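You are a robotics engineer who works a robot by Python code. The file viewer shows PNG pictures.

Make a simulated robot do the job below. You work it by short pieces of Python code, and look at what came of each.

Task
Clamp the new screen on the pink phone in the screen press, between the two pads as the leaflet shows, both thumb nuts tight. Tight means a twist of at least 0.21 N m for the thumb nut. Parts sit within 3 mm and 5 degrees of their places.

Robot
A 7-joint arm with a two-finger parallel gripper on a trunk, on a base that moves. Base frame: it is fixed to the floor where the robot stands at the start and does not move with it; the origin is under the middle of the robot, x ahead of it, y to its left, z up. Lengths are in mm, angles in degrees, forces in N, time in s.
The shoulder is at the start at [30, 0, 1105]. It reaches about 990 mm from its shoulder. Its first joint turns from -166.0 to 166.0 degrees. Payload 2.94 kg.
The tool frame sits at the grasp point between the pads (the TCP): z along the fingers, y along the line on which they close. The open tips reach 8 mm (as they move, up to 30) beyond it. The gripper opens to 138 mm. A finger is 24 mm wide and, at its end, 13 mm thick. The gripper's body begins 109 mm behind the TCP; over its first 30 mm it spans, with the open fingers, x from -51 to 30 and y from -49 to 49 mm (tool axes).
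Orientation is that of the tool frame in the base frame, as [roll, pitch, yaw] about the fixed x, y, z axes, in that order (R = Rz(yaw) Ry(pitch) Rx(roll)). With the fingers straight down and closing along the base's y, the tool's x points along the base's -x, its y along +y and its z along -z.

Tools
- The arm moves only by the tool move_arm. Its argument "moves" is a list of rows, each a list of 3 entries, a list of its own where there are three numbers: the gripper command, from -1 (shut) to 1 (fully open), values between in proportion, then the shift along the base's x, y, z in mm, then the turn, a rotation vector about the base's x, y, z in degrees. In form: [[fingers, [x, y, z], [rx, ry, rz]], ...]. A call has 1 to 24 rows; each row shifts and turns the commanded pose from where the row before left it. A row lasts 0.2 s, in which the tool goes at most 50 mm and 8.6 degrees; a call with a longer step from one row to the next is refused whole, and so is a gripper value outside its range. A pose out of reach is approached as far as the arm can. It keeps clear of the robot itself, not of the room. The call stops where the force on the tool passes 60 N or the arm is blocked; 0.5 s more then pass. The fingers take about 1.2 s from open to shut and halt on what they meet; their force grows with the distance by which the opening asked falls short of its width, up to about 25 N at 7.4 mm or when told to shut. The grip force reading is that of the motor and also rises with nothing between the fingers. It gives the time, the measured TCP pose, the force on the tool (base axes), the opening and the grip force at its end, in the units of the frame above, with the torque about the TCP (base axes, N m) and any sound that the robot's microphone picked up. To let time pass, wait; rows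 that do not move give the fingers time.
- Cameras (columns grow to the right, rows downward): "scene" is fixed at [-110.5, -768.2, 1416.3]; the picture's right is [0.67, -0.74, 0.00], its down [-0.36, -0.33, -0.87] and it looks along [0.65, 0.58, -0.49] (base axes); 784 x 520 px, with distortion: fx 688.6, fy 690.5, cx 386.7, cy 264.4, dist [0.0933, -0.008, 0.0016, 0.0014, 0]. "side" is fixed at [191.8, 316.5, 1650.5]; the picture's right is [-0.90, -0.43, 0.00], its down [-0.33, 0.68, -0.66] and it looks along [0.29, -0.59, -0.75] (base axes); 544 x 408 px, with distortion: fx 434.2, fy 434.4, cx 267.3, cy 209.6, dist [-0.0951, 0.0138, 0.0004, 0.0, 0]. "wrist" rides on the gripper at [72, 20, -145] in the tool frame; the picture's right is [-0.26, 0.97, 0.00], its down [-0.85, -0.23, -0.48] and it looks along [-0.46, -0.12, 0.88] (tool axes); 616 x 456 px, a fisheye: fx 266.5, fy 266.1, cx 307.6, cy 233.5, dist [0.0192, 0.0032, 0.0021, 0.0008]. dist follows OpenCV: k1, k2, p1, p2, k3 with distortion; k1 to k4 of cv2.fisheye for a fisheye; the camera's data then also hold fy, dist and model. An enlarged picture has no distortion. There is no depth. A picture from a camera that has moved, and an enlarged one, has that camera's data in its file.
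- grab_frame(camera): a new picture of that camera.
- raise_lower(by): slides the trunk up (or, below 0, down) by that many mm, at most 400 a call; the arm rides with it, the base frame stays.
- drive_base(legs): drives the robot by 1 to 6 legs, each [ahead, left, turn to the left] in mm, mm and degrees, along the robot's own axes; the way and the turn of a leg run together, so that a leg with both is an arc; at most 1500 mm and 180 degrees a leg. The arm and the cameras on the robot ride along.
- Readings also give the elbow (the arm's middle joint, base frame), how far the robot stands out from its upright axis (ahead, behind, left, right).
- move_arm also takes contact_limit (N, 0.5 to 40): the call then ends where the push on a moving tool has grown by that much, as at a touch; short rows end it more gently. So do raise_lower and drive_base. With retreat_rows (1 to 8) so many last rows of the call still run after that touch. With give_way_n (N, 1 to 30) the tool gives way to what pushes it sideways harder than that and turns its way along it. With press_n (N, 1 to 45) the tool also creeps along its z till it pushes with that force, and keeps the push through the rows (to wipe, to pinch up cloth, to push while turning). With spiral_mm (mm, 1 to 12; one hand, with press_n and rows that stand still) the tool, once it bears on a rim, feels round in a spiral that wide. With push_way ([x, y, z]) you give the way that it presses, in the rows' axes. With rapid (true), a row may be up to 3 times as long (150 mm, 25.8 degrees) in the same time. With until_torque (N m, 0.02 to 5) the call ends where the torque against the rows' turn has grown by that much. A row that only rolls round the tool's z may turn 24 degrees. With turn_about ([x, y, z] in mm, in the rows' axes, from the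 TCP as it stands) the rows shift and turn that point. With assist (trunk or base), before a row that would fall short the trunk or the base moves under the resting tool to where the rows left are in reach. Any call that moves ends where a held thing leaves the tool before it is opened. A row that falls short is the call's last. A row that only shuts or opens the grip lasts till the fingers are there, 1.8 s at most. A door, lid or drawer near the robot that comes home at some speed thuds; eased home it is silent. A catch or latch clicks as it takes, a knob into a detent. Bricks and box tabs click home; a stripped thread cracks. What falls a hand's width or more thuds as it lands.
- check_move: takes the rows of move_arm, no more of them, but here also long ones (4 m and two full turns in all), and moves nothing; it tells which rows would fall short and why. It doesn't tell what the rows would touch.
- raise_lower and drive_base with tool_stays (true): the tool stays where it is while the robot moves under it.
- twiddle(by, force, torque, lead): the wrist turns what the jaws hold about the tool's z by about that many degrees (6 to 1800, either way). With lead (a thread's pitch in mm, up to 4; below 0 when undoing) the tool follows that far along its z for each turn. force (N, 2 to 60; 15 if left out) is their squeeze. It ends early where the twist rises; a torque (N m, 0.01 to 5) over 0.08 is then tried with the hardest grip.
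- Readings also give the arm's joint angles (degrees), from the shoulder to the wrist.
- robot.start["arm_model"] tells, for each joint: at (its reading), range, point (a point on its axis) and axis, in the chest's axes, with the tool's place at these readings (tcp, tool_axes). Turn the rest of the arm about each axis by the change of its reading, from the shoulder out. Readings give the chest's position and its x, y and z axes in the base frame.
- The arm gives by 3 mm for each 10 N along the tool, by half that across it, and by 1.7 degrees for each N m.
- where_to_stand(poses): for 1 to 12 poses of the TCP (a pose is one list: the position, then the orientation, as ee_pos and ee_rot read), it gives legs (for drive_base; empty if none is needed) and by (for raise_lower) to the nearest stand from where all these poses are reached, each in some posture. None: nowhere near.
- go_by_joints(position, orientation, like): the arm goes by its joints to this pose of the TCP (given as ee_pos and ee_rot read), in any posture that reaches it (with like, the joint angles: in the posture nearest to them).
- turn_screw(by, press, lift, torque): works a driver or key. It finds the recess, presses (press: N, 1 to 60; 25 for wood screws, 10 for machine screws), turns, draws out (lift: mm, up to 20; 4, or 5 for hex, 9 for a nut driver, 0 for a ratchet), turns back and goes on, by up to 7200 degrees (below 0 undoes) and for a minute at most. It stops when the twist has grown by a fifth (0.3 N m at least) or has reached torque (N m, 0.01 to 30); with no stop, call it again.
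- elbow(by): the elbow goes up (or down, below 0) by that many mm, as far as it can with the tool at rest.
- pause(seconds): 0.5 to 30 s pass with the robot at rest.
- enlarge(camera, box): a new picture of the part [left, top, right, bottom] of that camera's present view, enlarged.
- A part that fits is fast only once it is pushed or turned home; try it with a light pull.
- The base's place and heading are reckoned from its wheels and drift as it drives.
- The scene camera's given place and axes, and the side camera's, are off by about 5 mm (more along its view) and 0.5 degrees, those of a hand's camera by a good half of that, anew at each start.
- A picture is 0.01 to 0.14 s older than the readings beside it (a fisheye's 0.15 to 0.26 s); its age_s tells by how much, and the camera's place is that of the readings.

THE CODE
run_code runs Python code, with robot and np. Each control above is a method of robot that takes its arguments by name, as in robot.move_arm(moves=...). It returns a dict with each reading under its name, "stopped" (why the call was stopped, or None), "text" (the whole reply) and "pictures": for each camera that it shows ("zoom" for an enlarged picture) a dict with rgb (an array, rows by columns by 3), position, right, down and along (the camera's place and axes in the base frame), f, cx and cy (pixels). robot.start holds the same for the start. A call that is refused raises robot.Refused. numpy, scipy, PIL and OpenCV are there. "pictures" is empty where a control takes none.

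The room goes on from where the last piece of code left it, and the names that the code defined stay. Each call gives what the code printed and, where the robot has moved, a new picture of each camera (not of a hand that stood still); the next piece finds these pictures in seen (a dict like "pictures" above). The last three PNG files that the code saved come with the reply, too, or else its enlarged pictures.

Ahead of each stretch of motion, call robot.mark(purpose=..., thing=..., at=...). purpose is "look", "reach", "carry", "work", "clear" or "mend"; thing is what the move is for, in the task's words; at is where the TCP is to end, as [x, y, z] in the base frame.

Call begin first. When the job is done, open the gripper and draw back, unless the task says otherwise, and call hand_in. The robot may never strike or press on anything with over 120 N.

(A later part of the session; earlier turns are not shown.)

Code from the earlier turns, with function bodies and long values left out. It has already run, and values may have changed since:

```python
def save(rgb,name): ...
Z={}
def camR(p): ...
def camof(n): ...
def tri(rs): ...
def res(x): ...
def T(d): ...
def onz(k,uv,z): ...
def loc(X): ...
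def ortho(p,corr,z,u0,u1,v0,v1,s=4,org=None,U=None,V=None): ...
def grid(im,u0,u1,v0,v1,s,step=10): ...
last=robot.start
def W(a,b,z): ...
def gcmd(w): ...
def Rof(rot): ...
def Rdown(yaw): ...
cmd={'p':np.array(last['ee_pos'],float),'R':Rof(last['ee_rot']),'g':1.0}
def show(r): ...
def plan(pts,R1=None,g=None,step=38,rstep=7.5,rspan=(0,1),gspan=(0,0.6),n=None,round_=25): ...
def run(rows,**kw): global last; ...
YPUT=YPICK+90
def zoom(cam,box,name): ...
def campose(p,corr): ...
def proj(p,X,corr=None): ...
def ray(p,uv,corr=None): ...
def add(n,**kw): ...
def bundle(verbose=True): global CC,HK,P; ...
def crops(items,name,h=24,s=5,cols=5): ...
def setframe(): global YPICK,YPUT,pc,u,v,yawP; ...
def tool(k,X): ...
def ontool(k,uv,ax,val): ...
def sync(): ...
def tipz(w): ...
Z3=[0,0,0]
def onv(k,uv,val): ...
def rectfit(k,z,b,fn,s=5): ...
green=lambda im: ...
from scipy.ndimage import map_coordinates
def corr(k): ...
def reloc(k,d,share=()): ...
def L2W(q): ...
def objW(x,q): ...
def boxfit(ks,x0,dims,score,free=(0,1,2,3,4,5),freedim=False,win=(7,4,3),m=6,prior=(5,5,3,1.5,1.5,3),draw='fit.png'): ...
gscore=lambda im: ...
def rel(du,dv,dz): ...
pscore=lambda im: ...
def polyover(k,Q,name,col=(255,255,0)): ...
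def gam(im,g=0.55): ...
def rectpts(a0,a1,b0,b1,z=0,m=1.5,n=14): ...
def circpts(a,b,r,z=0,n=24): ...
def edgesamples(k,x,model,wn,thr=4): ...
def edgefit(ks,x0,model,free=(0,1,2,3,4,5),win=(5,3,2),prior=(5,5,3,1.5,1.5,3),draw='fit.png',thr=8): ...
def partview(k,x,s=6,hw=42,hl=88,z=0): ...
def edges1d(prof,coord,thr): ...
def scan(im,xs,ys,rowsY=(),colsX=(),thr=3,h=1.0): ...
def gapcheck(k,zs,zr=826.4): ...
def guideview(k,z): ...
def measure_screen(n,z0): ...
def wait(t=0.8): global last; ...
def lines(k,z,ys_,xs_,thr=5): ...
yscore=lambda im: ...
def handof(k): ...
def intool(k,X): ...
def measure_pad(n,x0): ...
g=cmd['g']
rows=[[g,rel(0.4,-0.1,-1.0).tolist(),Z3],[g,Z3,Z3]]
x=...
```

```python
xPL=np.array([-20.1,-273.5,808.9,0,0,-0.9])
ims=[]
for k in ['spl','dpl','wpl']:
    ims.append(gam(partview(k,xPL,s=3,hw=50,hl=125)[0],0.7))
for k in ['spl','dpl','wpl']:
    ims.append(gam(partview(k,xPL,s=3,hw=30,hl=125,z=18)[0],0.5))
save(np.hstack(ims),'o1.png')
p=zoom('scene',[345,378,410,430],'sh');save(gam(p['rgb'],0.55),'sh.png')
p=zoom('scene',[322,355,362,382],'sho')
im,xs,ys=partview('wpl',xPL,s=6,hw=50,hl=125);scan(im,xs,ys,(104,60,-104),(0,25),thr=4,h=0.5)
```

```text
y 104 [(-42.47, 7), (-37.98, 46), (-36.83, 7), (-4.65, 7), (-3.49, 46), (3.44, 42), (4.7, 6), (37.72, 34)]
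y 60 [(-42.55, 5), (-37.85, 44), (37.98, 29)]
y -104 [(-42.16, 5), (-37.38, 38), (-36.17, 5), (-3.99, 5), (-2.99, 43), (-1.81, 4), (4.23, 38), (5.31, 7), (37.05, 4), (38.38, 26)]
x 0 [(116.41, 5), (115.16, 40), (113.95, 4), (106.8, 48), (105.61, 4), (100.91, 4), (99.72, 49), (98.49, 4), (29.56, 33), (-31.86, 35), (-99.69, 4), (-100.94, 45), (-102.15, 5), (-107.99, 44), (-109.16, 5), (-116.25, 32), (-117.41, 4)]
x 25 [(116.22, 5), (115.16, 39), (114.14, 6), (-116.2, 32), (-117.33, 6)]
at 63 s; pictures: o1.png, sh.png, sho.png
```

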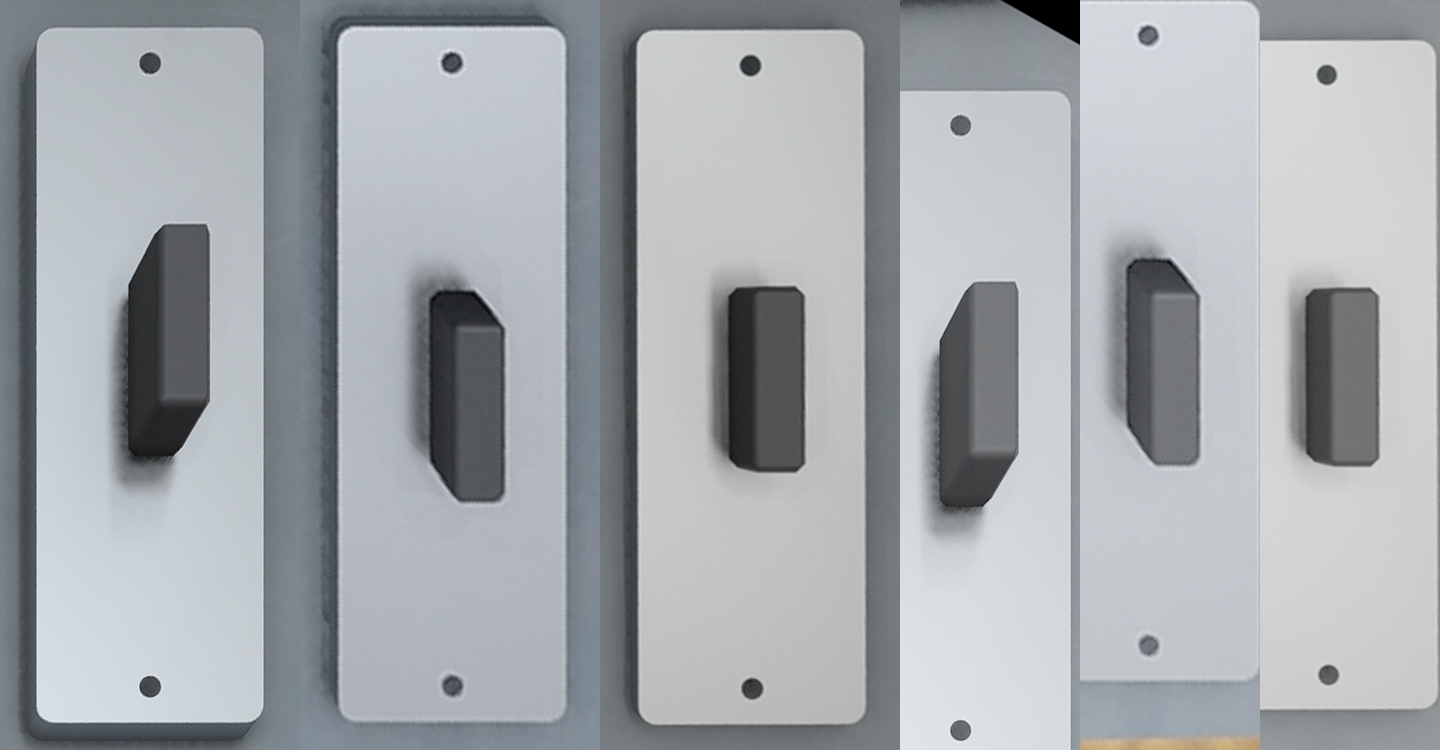

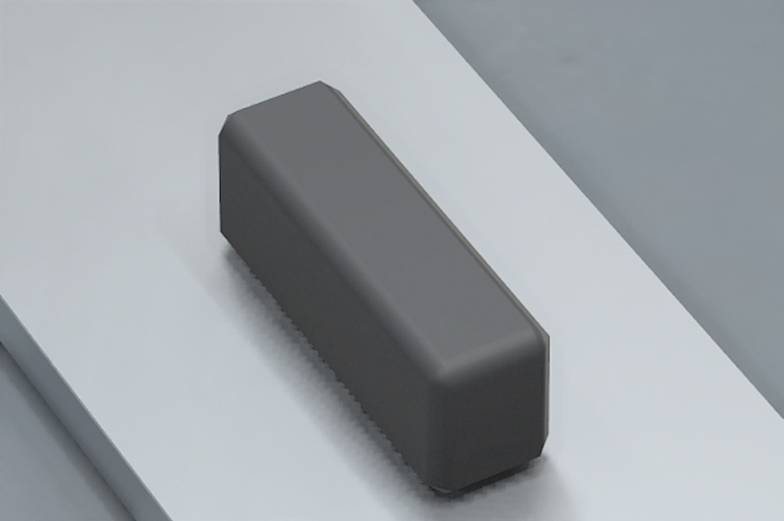

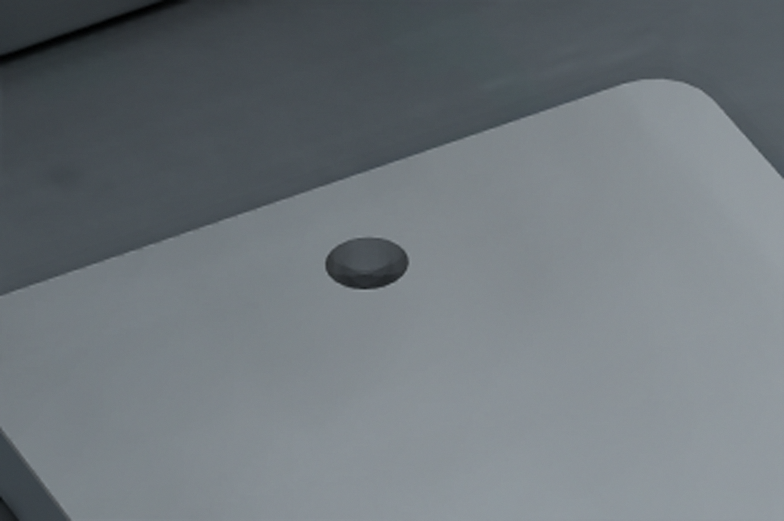

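```python
tgt=W(-20.1,-273.5,866)
c=loc(cmd['p'])
rows=plan([W(c[0],c[1],905),W(-20.1,-273.5,905),tgt],Rdown(YPUT-0.9),gcmd(36),step=42,gspan=(0.25,0.8),round_=28)+[[gcmd(36),Z3,Z3]]
robot.mark(purpose='reach',thing='top plate',at=tgt.tolist())
r=run(rows)
p=zoom('wrist',[170,20,430,370],'wf37')
MPL=circpts(0,103.9,3.53)+circpts(0,-103.9,3.53)+[((sx*37.9,t,0),(0,1,0)) for sx in (1,-1) for t in np.linspace(-105,105,40)]+[((t,sy*115.7,0),(1,0,0)) for sy in (1,-1) for t in np.linspace(-30,30,14)]
x=edgefit(['wf37'],xPL,MPL,free=(0,1,2,5),win=(9,5,2));print(intool('wf37',L2W(x[:3])),loc(handof('wf37')[0]),handof('wf37')[1].as_euler('xyz',degrees=True)[2]-YPUT+360)
```

```text
{'stopped': None, 'time_s': 65.9, 'ee_pos': [383.7, -301.9, 866.6], 'ee_rot': [-179.9, 0.0, -107.5], 'wrist_force': [0.7, 0.3, -0.3], 'wrist_torque': [0.02, -0.01, 0.02], 'grip_width': 35.6, 'grip_force': 0.0, 'joint angles': [58.7, 34.1, 22.6, 109.6, -19.6, 39.9, -96.9]} loc [ -19.62 -270.4   866.6 ]
cmd [ 382.34 -304.73  866.  ] err [1.36 2.83 0.6 ]
fit [ -19.16 -274.79  806.57    0.      0.     -0.77] {'wf37': (140, 0.08)}
[ 3.27 -1.09 59.15] [ -20.43 -271.43  865.71] -0.555148507642798
at 66 s; pictures: scene, wrist, side, wf37.png, fit.png
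```

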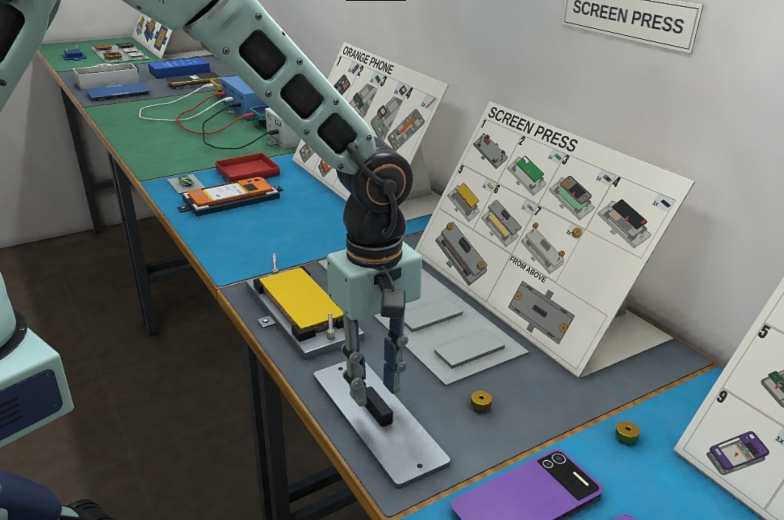

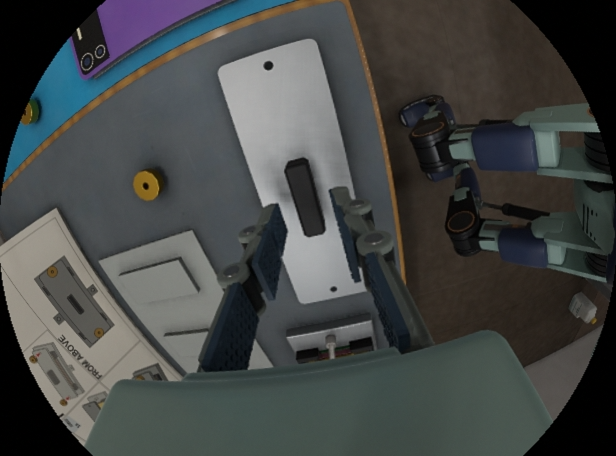

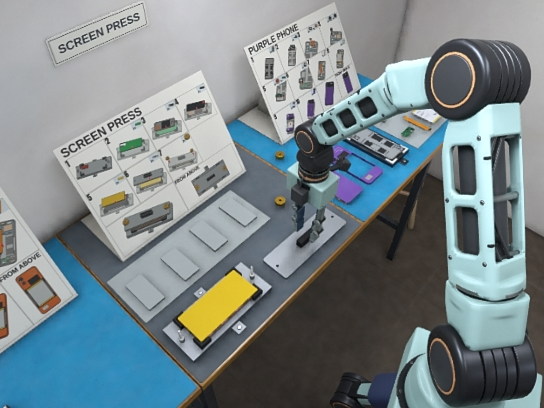

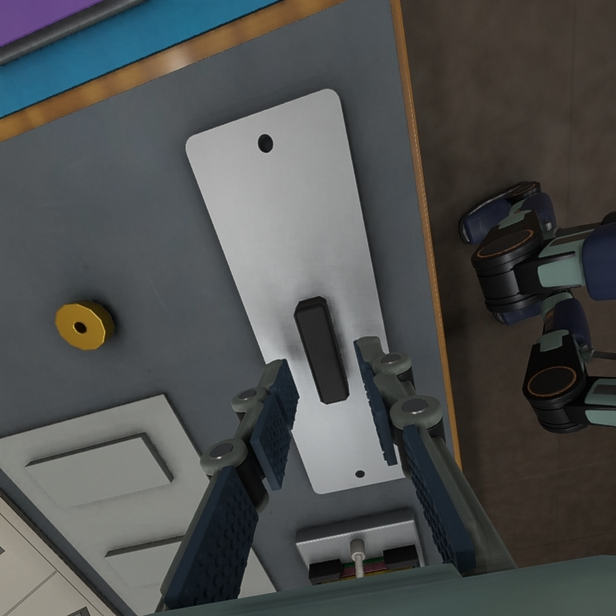

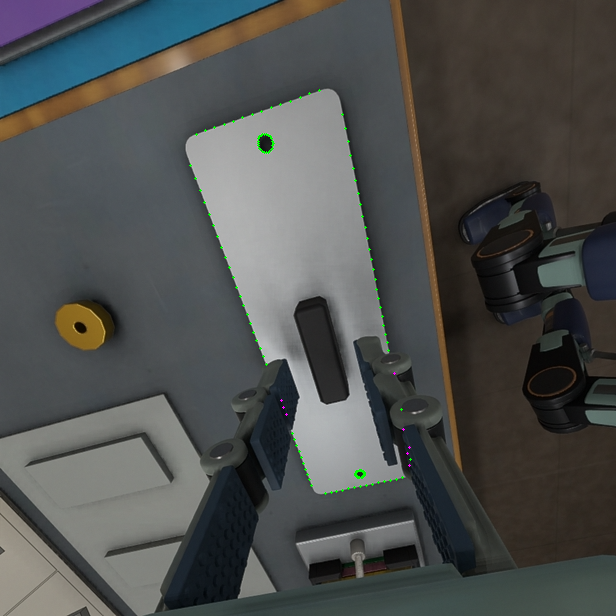

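```python
tgt=cmd['p']+rel(0.5,-3.0,-25.0)
rows=plan([tgt],Rdown(YPUT-1.1),gcmd(28),step=10)+[[-1,Z3,Z3]]
robot.mark(purpose='reach',thing='top plate',at=tgt.tolist())
r=run(rows)
p=zoom('wrist',[170,10,430,370],'wf38');p=zoom('scene',[320,350,450,437],'sf38')
x=edgefit(['wf38'],[-19.5,-274,807.5,0,0,-0.8],MPL,free=(0,1,2,5),win=(9,5,2),draw=None);print(intool('wf38',L2W(x[:3])),loc(handof('wf38')[0]),handof('wf38')[1].as_euler('xyz',degrees=True)[2]-YPUT+360)
```

```text
{'stopped': None, 'time_s': 67.6, 'ee_pos': [381.6, -308.2, 841.8], 'ee_rot': [-179.9, -0.1, -107.9], 'wrist_force': [-0.8, 1.3, 0.6], 'wrist_torque': [0.0, -0.02, 0.03], 'grip_width': 18.2, 'grip_force': 24.4, 'joint angles': [57.9, 37.2, 21.0, 109.2, -20.9, 37.3, -96.0]} loc [ -19.79 -277.04  841.8 ]
cmd [ 381.94 -307.74  841.  ] err [-0.34 -0.46  0.8 ]
fit [ -18.12 -274.04  809.22    0.      0.     -0.85] {'wf38': (136, 0.07)}
[-1.57 -0.56 32.61] [ -18.75 -275.59  841.84] -0.9911505779934373
at 68 s; pictures: scene, wrist, side, wf38.png, sf38.png
```

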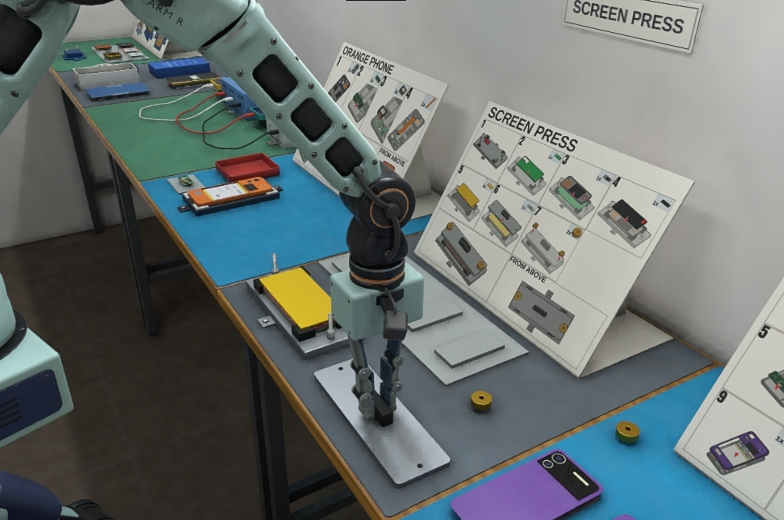

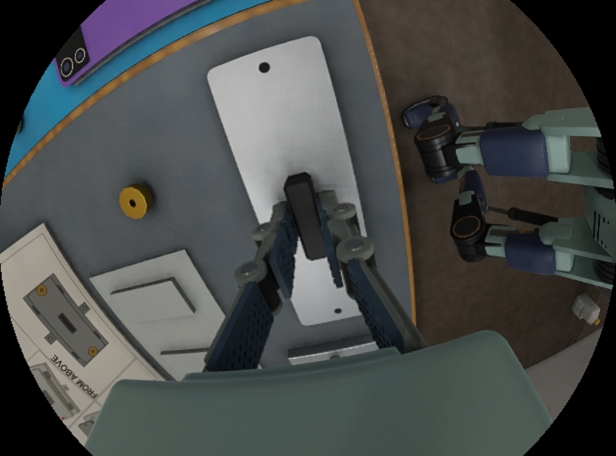

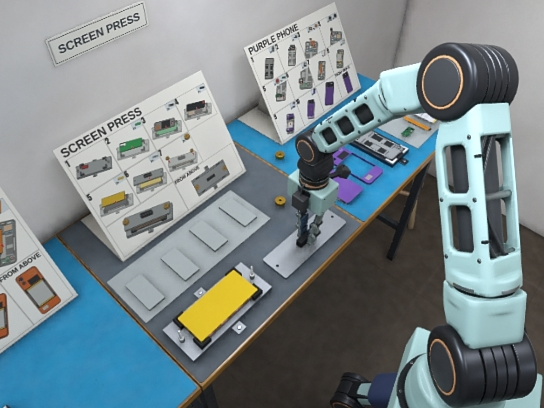

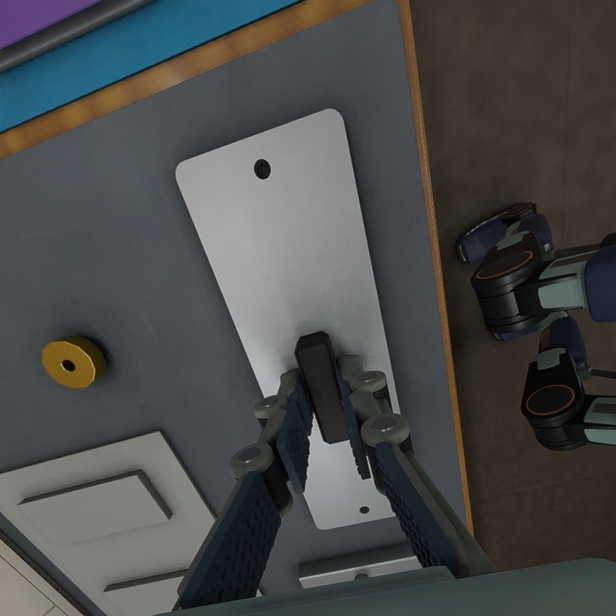

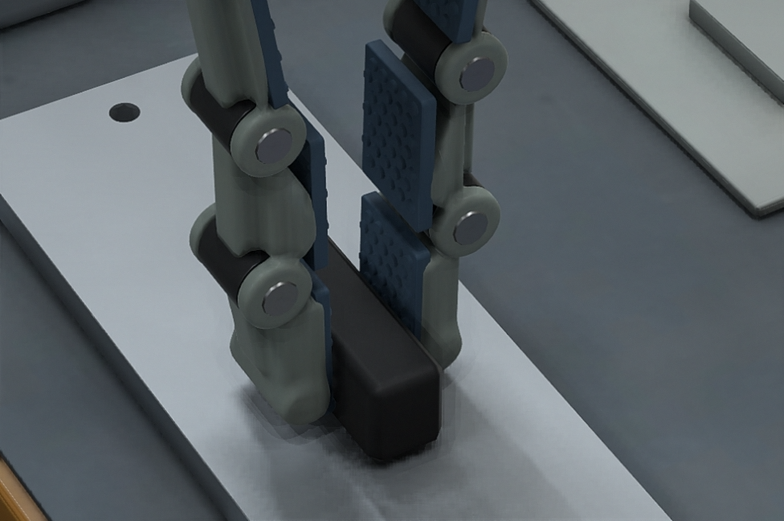

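```python
tgt=W(-0.5,-1.8,904)
c=loc(cmd['p'])
rows=plan([W(c[0],c[1],920),W(-0.5,-1.8,920),tgt],Rdown(YPUT-0.25),step=30,rspan=(0.2,0.8),round_=24)+[[-1,Z3,Z3]]*2
robot.mark(purpose='carry',thing='top plate',at=tgt.tolist())
r=run(rows)
p=zoom('scene',[235,215,395,365],'sp39');p=zoom('side',[150,240,290,360],'dp39');p=zoom('wrist',[170,10,430,370],'wp39')
```

```text
{'stopped': None, 'time_s': 71.1, 'ee_pos': [480.9, -51.0, 902.2], 'ee_rot': [179.8, 0.3, -107.1], 'wrist_force': [-0.3, -0.1, -4.5], 'wrist_torque': [-0.04, 0.03, -0.02], 'grip_width': 18.2, 'grip_force': 25.3, 'joint angles': [30.2, 29.8, 29.0, 110.9, -19.7, 44.3, -63.0]} loc [ -0.06  -2.04 902.2 ]
  > mean force: [0.13, -0.29, -4.29]
cmd [480.55 -50.64 904.  ] err [ 0.35 -0.36 -1.8 ]
at 71 s; pictures: scene, wrist, side, sp39.png, dp39.png, wp39.png
```

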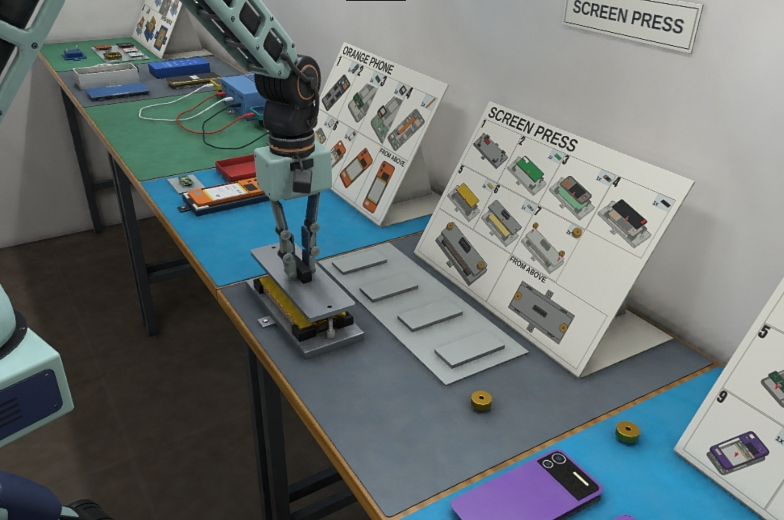

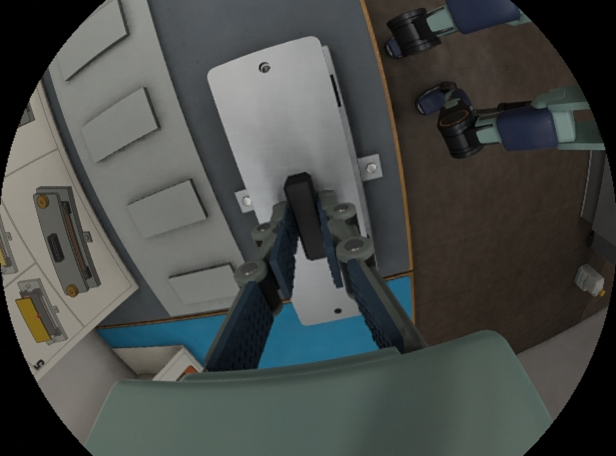

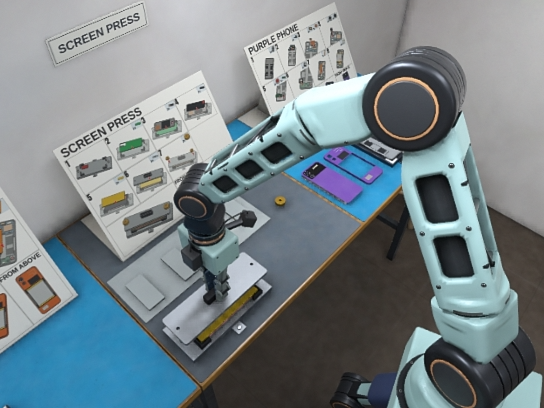

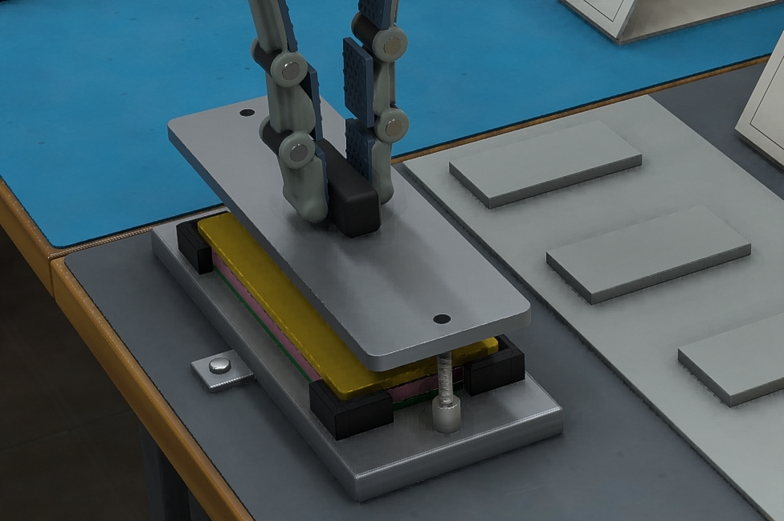

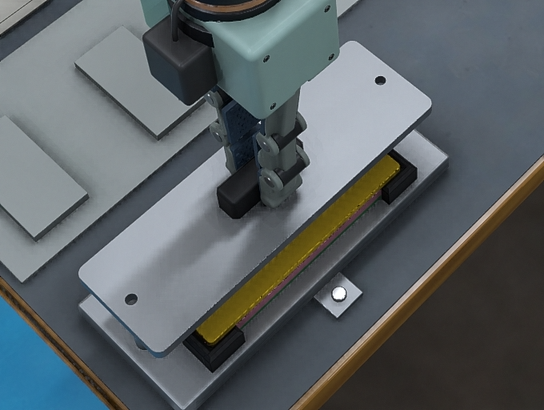

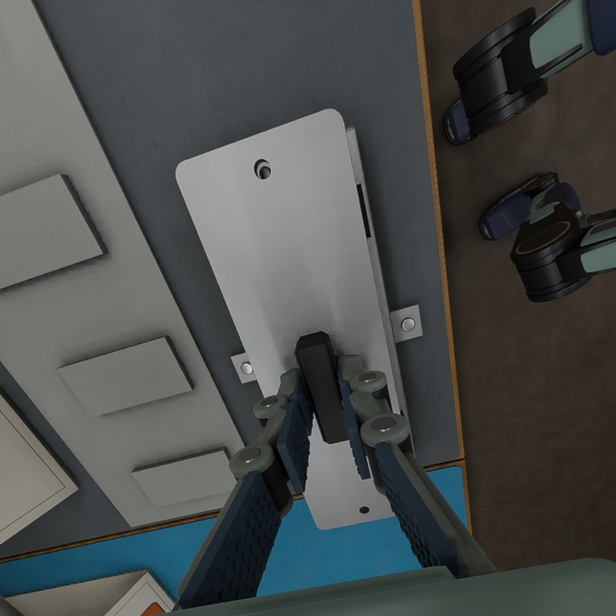

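```python
def circfit(ks,x0,r,free=(0,1,2),win=(3,2,1.5)):
    return edgefit(ks,list(x0)+[0,0,0],circpts(0,0,r,n=40),free=free,win=win,prior=(5,5,5,1,1,1),draw=None)[:3]
print('studs')
sA=circfit(['sp4','dp4'],[0,104,857.4],2.0);sB=circfit(['sp4','dp4'],[0,-104,857.4],2.0)
sA=circfit(['sp','dp21'],[0,104,857.4],2.0);sB=circfit(['sp21','dp21'],[0,-104,857.4],2.0)
print('holes')
def measure_plate(n,z):
    h={}
    for nm,bs,bd in (('A',[255,225,300,262],[160,312,200,342]),('B',[305,292,350,322],[228,250,268,280])):
        zoom('scene',bs,f's{nm}{n}');zoom('side',bd,f'd{nm}{n}')
    x=edgefit([f'sp{n}',f'dp{n}'],[0,0,z,0,0,0],circpts(0,103.9,3.53,n=40)+circpts(0,-103.9,3.53,n=40),win=(4,3,2),prior=(5,5,5,2,0.3,2),draw=None)
    for nm,sg in (('A',1),('B',-1)):
        h[nm]=circfit([f's{nm}{n}',f'd{nm}{n}'],loc(objW(x,np.array([0,sg*103.9,0]))),3.53,win=(6,3))
    return x,h
x,h=measure_plate(39,869.6)
p=zoom('wrist',[244,48,284,88],'wh39');save(gam(p['rgb'],0.7),'wh39.png')
```

```text
studs
fit [ -0.25 104.06 857.83   0.     0.     0.  ] {'sp4': (40, 0.26), 'dp4': (40, 0.35)}
fit [   0.12 -103.78  857.74    0.      0.      0.  ] {'sp4': (40, 0.19), 'dp4': (40, 0.64)}
fit [ -0.17 104.06 857.82   0.     0.     0.  ] {'sp': (39, 0.38), 'dp21': (40, 0.28)}
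fit [   0.05 -103.81  857.75    0.      0.      0.  ] {'sp21': (40, 0.15), 'dp21': (36, 0.83)}
holes
fit [ -0.06   0.22 869.77   0.34  -0.01  -0.08] {'sp39': (80, 0.24), 'dp39': (80, 0.39)}
fit [  0.17 104.04 870.17   0.     0.     0.  ] {'sA39': (36, 0.89), 'dA39': (40, 0.97)}
fit [  -0.05 -103.74  869.04    0.      0.      0.  ] {'sB39': (37, 0.96), 'dB39': (40, 1.23)}
at 71 s; pictures: sB39.png, dB39.png, wh39.png
```

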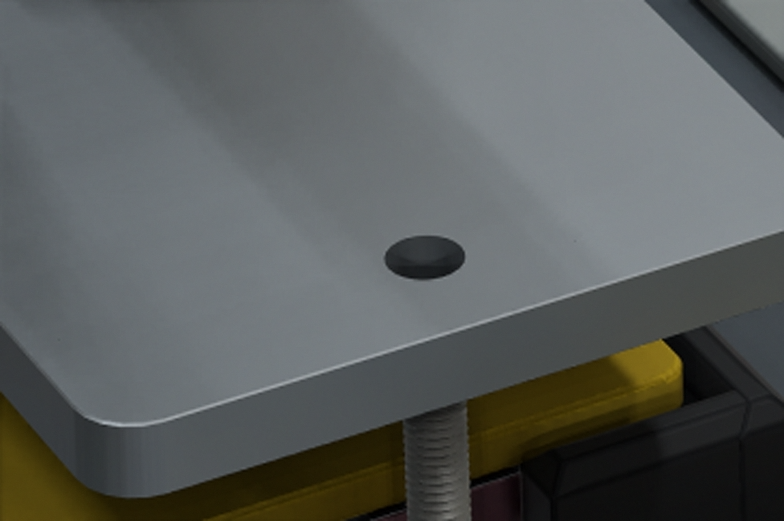

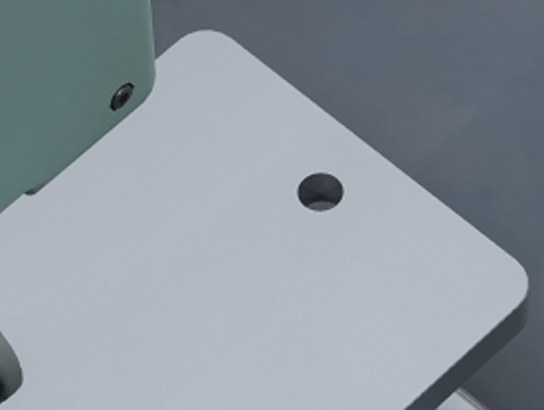

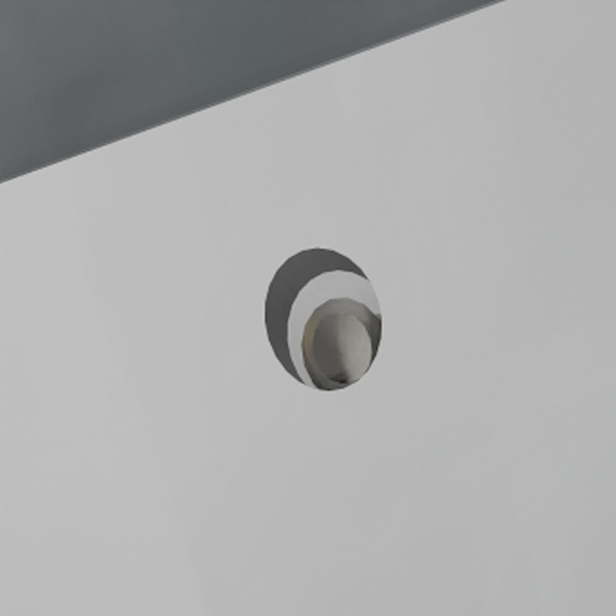

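```python
rows=[[-1,[0,0,-2.5],Z3]]*4+[[-1,[0,0,-3.5],Z3]]*5+[[-1,[0,0,-1.5],Z3]]*5
robot.mark(purpose='carry',thing='top plate',at=W(0,-2,872).tolist())
r=run(rows,contact_limit=6)
p=zoom('scene',[235,215,395,365],'sp40');p=zoom('side',[150,240,290,360],'dp40');p=zoom('wrist',[170,10,430,370],'wp40')
```

```text
{'stopped': "stopped in row 14: the force on the tool changed by as much as was asked; the commanded pose now lies on the row's line, as far along as the tool got", 'time_s': 74.4, 'ee_pos': [480.1, -50.5, 872.5], 'ee_rot': [-179.9, 0.0, -107.1], 'wrist_force': [1.1, 0.2, -2.1], 'wrist_torque': [0.01, 0.04, 0.0], 'grip_width': 18.2, 'grip_force': 25.1, 'joint angles': [28.1, 32.9, 26.8, 111.8, -22.3, 40.2, -60.7]} loc [ -0.97  -1.8  872.5 ]
  > stopped in row 14: the force on the tool changed by as much as was asked; the commanded pose now lies on the row's line, as far along as the tool got
cmd [480.1 -50.5 872.5] err [0. 0. 0.]
at 74 s; pictures: scene, wrist, side, sp40.png, dp40.png, wp40.png
```

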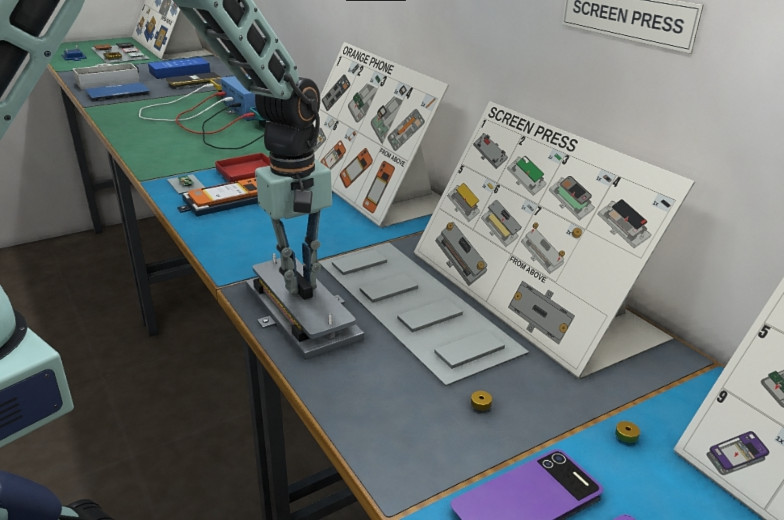

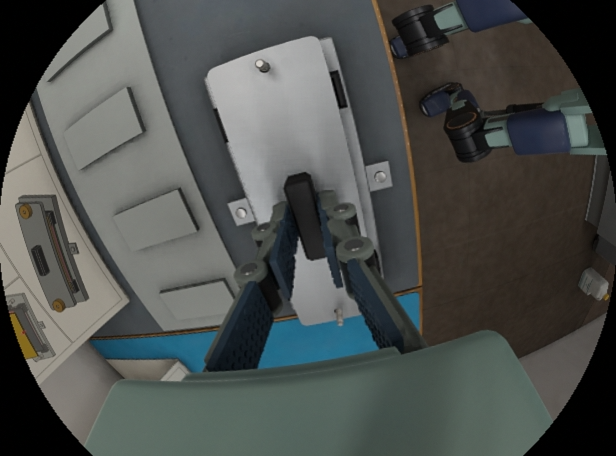

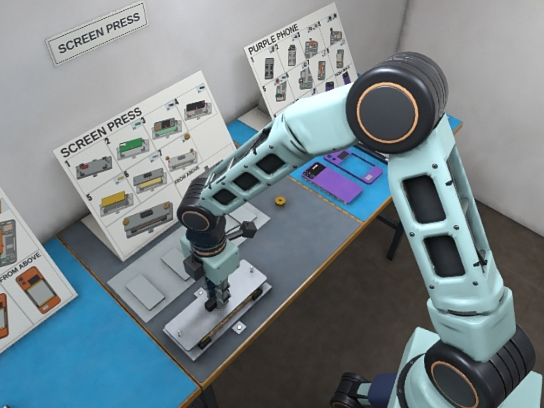

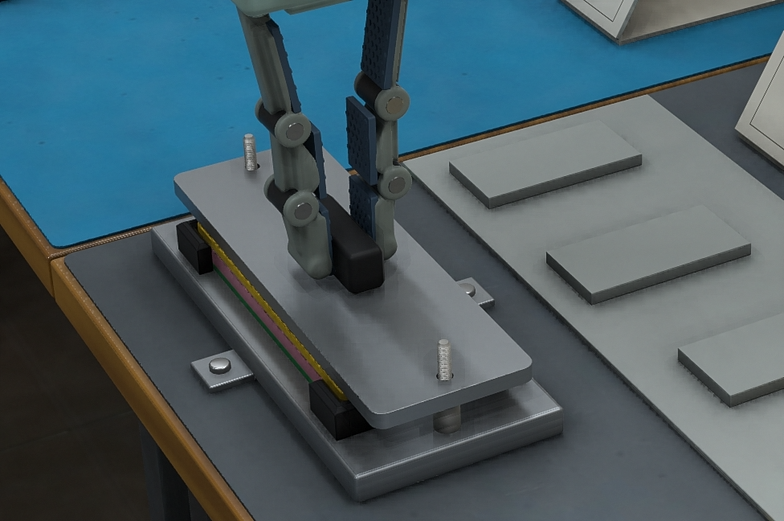

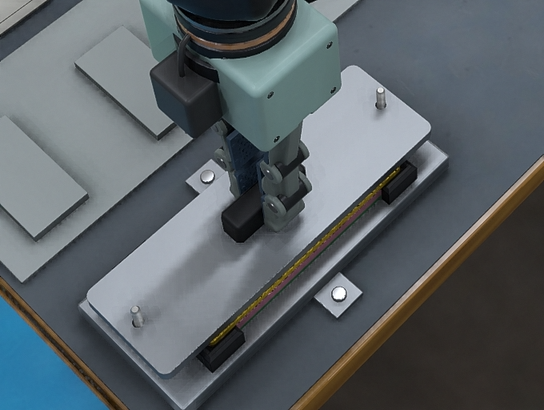

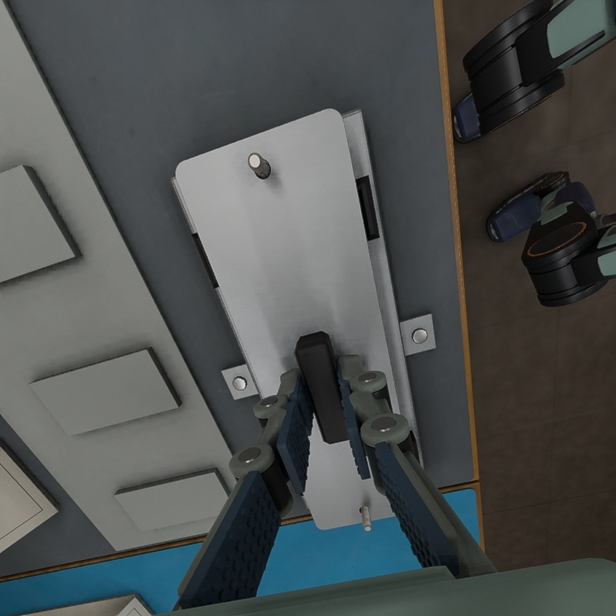

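```python
ims=[]
for k,c_ in (('sn1',(110.3,-324.5)),('wf38',(110.3,-324.5)),('dn',(110.3,-324.5)),('sn2',(231.3,-459.2)),('dn',(231.3,-459.2))):
    im,xs,ys=partview(k,[c_[0],c_[1],815.6,0,0,0],s=7,hw=20,hl=20);ims.append(gam(im,0.7))
save(np.hstack(ims),'o1.png')
im,xs,ys=partview('sn1',[110.3,-324.5,815.6,0,0,0],s=7,hw=20,hl=20);scan(im,xs,ys,(0,),(0,),thr=3,h=0.4)
# thread pitch
zs=np.arange(832,855,0.05);uv=proj(Z['sz16'],L2W(np.c_[np.zeros_like(zs)-1,np.zeros_like(zs)-106.6,zs]),corr('sz16'))
f=np.mean([map_coordinates(Z['sz16']['rgb'].mean(2),[uv[:,1],uv[:,0]+j],order=1) for j in range(-6,7)],0);f-=np.polyval(np.polyfit(zs-843,f,3),zs-843)
ps=np.arange(0.6,2.6,0.01);A=[abs((f*np.exp(2j*np.pi*zs/p_)).sum()) for p_ in ps];print('pitch',ps[np.argmax(A)])
p=zoom('scene',[460,385,505,415],'sn3');save(gam(p['rgb'],0.55),'sn3.png')
for z in (815.6,806,805,802): print(z,proj(p,L2W([110.3-12*0.54,-324.5-12*0.84,z]),corr('sn3')))
print('table',loc(T({'sp':(373,497),'dp':(460,122)})), onv('sp',(373,497),-116.8))
```

```text
y 0 [(-17.73, 4), (-13.67, 36), (-13.14, 30), (-12.76, 3), (-3.41, 44), (3.26, 33), (4.03, 22), (4.54, 3), (12.86, 11), (13.4, 11)]
x 0 [(14.09, 12), (13.61, 12), (13.19, 7), (4.23, 8), (3.59, 38), (2.02, 4), (-3.1, 43), (-12.3, 3), (-12.87, 30), (-13.52, 48), (-19.51, 4)]
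pitch 1.0000000000000004
815.6 [393.38 318.7 ]
806 [384.76 408.61]
805 [383.87 417.92]
802 [381.2  445.79]
table [ -48.71 -117.78  801.81] [ -47.93 -116.8   801.13]
at 74 s; pictures: o1.png, sn3.png
```

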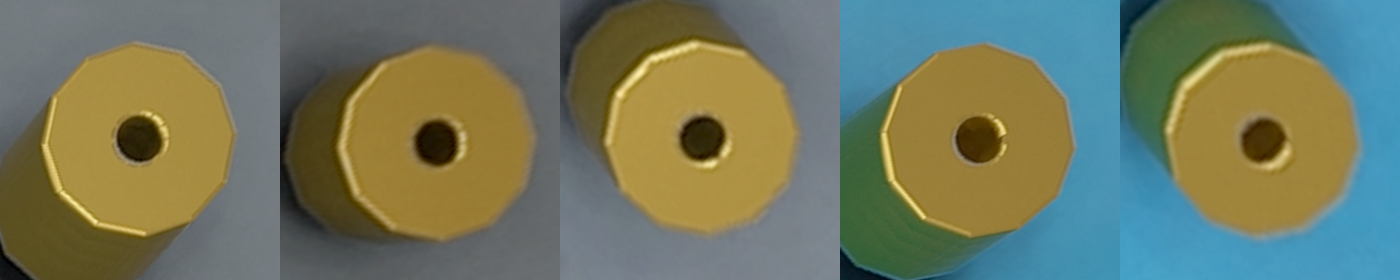

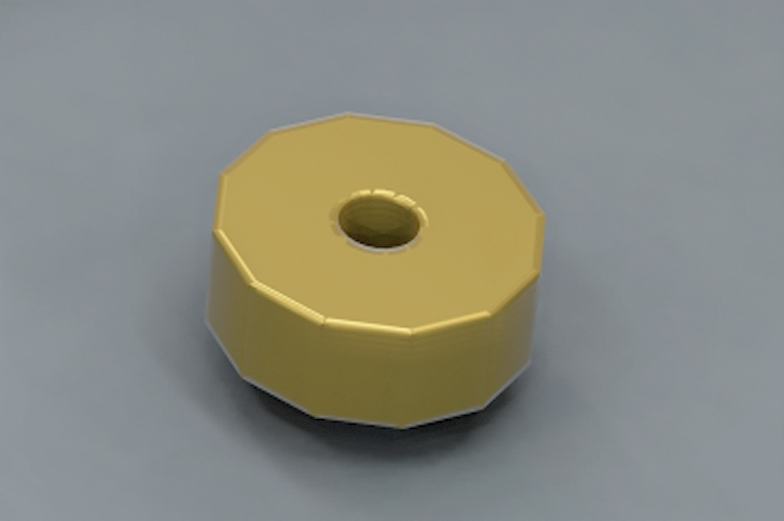

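```python
robot.mark(purpose='clear',thing='top plate',at=W(0,-2,905).tolist())
r=run([[gcmd(40),Z3,Z3]])
cmd['p']=W(-0.5,-1.8,873);cmd['R']=Rdown(YPUT-0.25)
tgt=W(110.3,-324.5,858)
rows=plan([W(-0.5,-1.8,912),W(110.3,-324.5,905),tgt],Rdown(YPUT-11.5),gcmd(42),step=44,rspan=(0.2,0.8),round_=28)+[[gcmd(42),Z3,Z3]]
robot.mark(purpose='reach',thing='thumb nut',at=tgt.tolist())
r=run(rows)
p=zoom('wrist',[240,130,380,270],'wn41')
def nutpts(r=13.25,a0=0):
    out=[]
    for i in range(12):
        a=np.radians(a0+30*i);n_=np.array([np.cos(a),np.sin(a),0]);t=np.array([-np.sin(a),np.cos(a),0])
        out+=[(tuple(r*n_+s*t),tuple(t)) for s in (-2.4,-1.2,0,1.2,2.4)]
    return out
im,xs,ys=partview('wn41',[110.3,-324.5,815.6,0,0,0],s=10,hw=22,hl=22);save(gam(im,0.7),'o1.png');scan(im,xs,ys,(0,),(0,),thr=3,h=0.4)
print(intool('wn41',L2W([110.3,-324.5,815.6])),loc(handof('wn41')[0]))
p=zoom('scene',[235,245,385,365],'sp41')
```

```text
{'stopped': None, 'time_s': 75.2, 'ee_pos': [480.2, -50.4, 872.6], 'ee_rot': [-179.9, 0.0, -107.1], 'wrist_force': [0.1, -0.5, -0.1], 'wrist_torque': [0.01, 0.03, 0.0], 'grip_width': 39.5, 'grip_force': 0.1, 'joint angles': [28.1, 32.9, 26.8, 111.7, -22.3, 40.2, -60.7]} loc [ -0.91  -1.67 872.6 ]
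  > mean force: [-0.05, -0.24, -0.84]
cmd [480.1 -50.5 872.5] err [0.1 0.1 0.1]
{'stopped': None, 'time_s': 78.0, 'ee_pos': [491.4, -393.1, 856.8], 'ee_rot': [179.8, -0.2, -118.2], 'wrist_force': [-0.2, -0.1, 0.4], 'wrist_torque': [0.02, -0.01, 0.03], 'grip_width': 42.1, 'grip_force': 0.0, 'joint angles': [51.9, 52.7, 19.8, 74.5, -19.3, 56.1, -90.3]} loc [ 110.04 -326.11  856.8 ]
cmd [ 492.11 -391.64  858.  ] err [-0.71 -1.46 -1.2 ]
y 0 [(-21.23, 4), (-20.86, 4), (-20.11, 8), (-12.19, 30), (-3.36, 30), (-2.73, 23), (3.32, 19), (4.1, 20), (13.2, 40), (13.87, 7)]
x 0 [(11.51, 46), (11.01, 3), (2.65, 3), (1.89, 36), (-2.01, 5), (-4.12, 4), (-4.84, 22), (-5.42, 39), (-5.88, 6), (-14.13, 13), (-14.62, 36)]
[-0.12  0.84 40.74] [ 111.26 -324.55  856.34]
at 78 s; pictures: scene, wrist, side, wn41.png, o1.png, sp41.png
```

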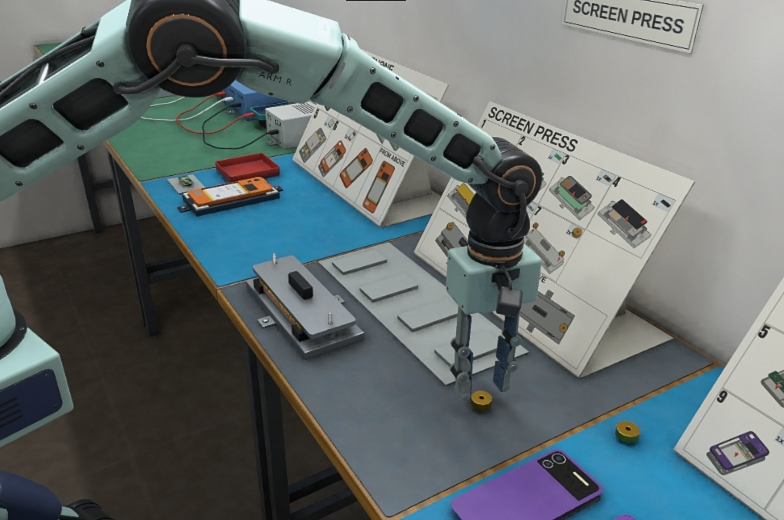

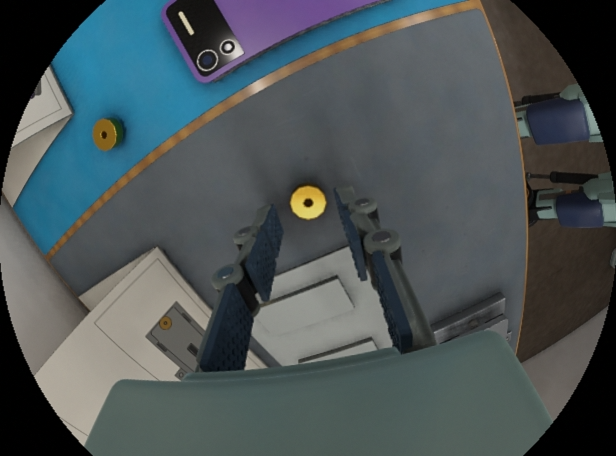

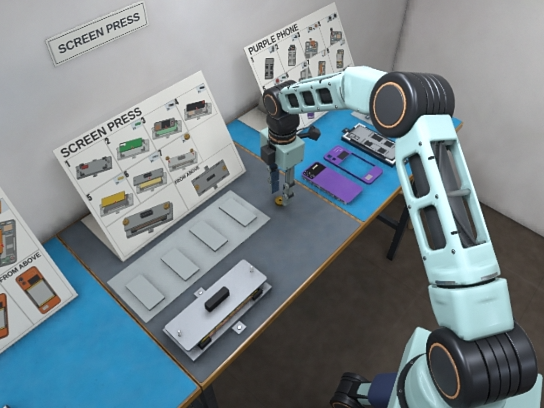

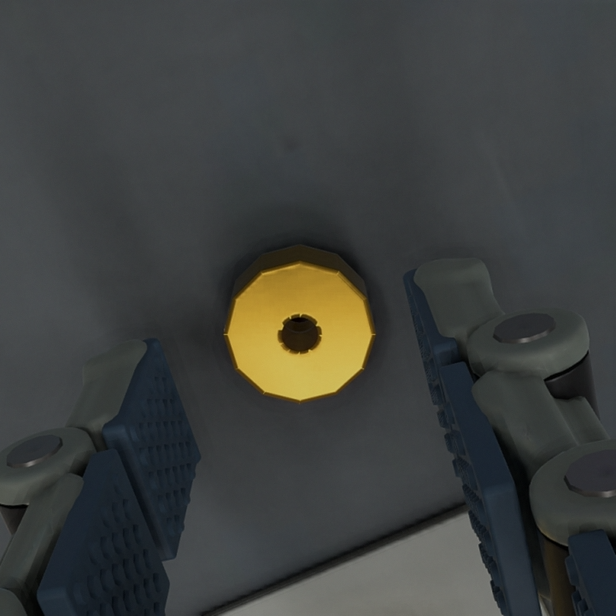

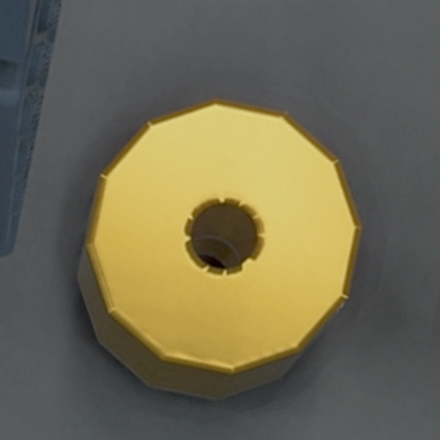

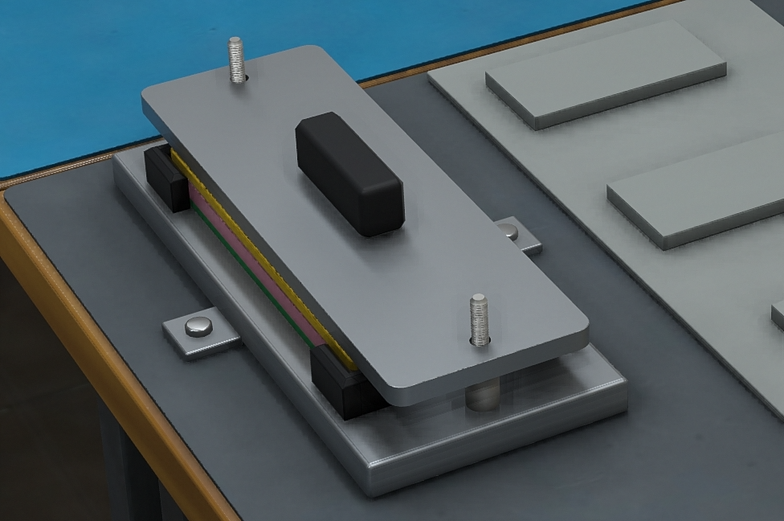

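```python
tgt=cmd['p']+rel(-0.3,-0.3,-22.0)
rows=plan([tgt],None,gcmd(35),step=9)+[[gcmd(35),Z3,Z3]]*2
robot.mark(purpose='reach',thing='thumb nut',at=tgt.tolist())
r=run(rows)
p=zoom('wrist',[240,150,380,290],'wn42')
def nutfit(k,c,a0,z=815.6,free=(0,1,2,5),draw='fit.png'):
    x=edgefit([k],[c[0],c[1],z,0,0,a0],nutpts(13.2),free=free,win=(14,7,4),prior=(5,5,3,1,1,5),draw=draw)
    print('in tool',intool(k,L2W(x[:3])),'hand',loc(handof(k)[0]));return x
x=nutfit('wn42',(110.6,-325),-11.5)
p=zoom('scene',[440,350,530,420],'sn42')
```

```text
{'stopped': None, 'time_s': 79.4, 'ee_pos': [490.7, -391.8, 835.2], 'ee_rot': [179.8, -0.2, -118.2], 'wrist_force': [0.2, -0.1, 0.4], 'wrist_torque': [0.03, -0.04, 0.01], 'grip_width': 34.8, 'grip_force': 0.1, 'joint angles': [51.6, 54.5, 19.2, 74.9, -19.8, 53.9, -90.1]} loc [ 109.   -325.07  835.2 ]
  > mean force: [-0.15, -0.02, 0.07]
cmd [ 491.74 -391.84  836.  ] err [-1.04  0.04 -0.8 ]
fit [ 111.74 -322.99  812.43    0.      0.    -11.38] {'wn42': (60, 0.21)}
in tool [-1.8  -2.75 23.2 ] hand [ 108.73 -324.07  835.64]
at 79 s; pictures: scene, wrist, side, wn42.png, fit.png, sn42.png
```

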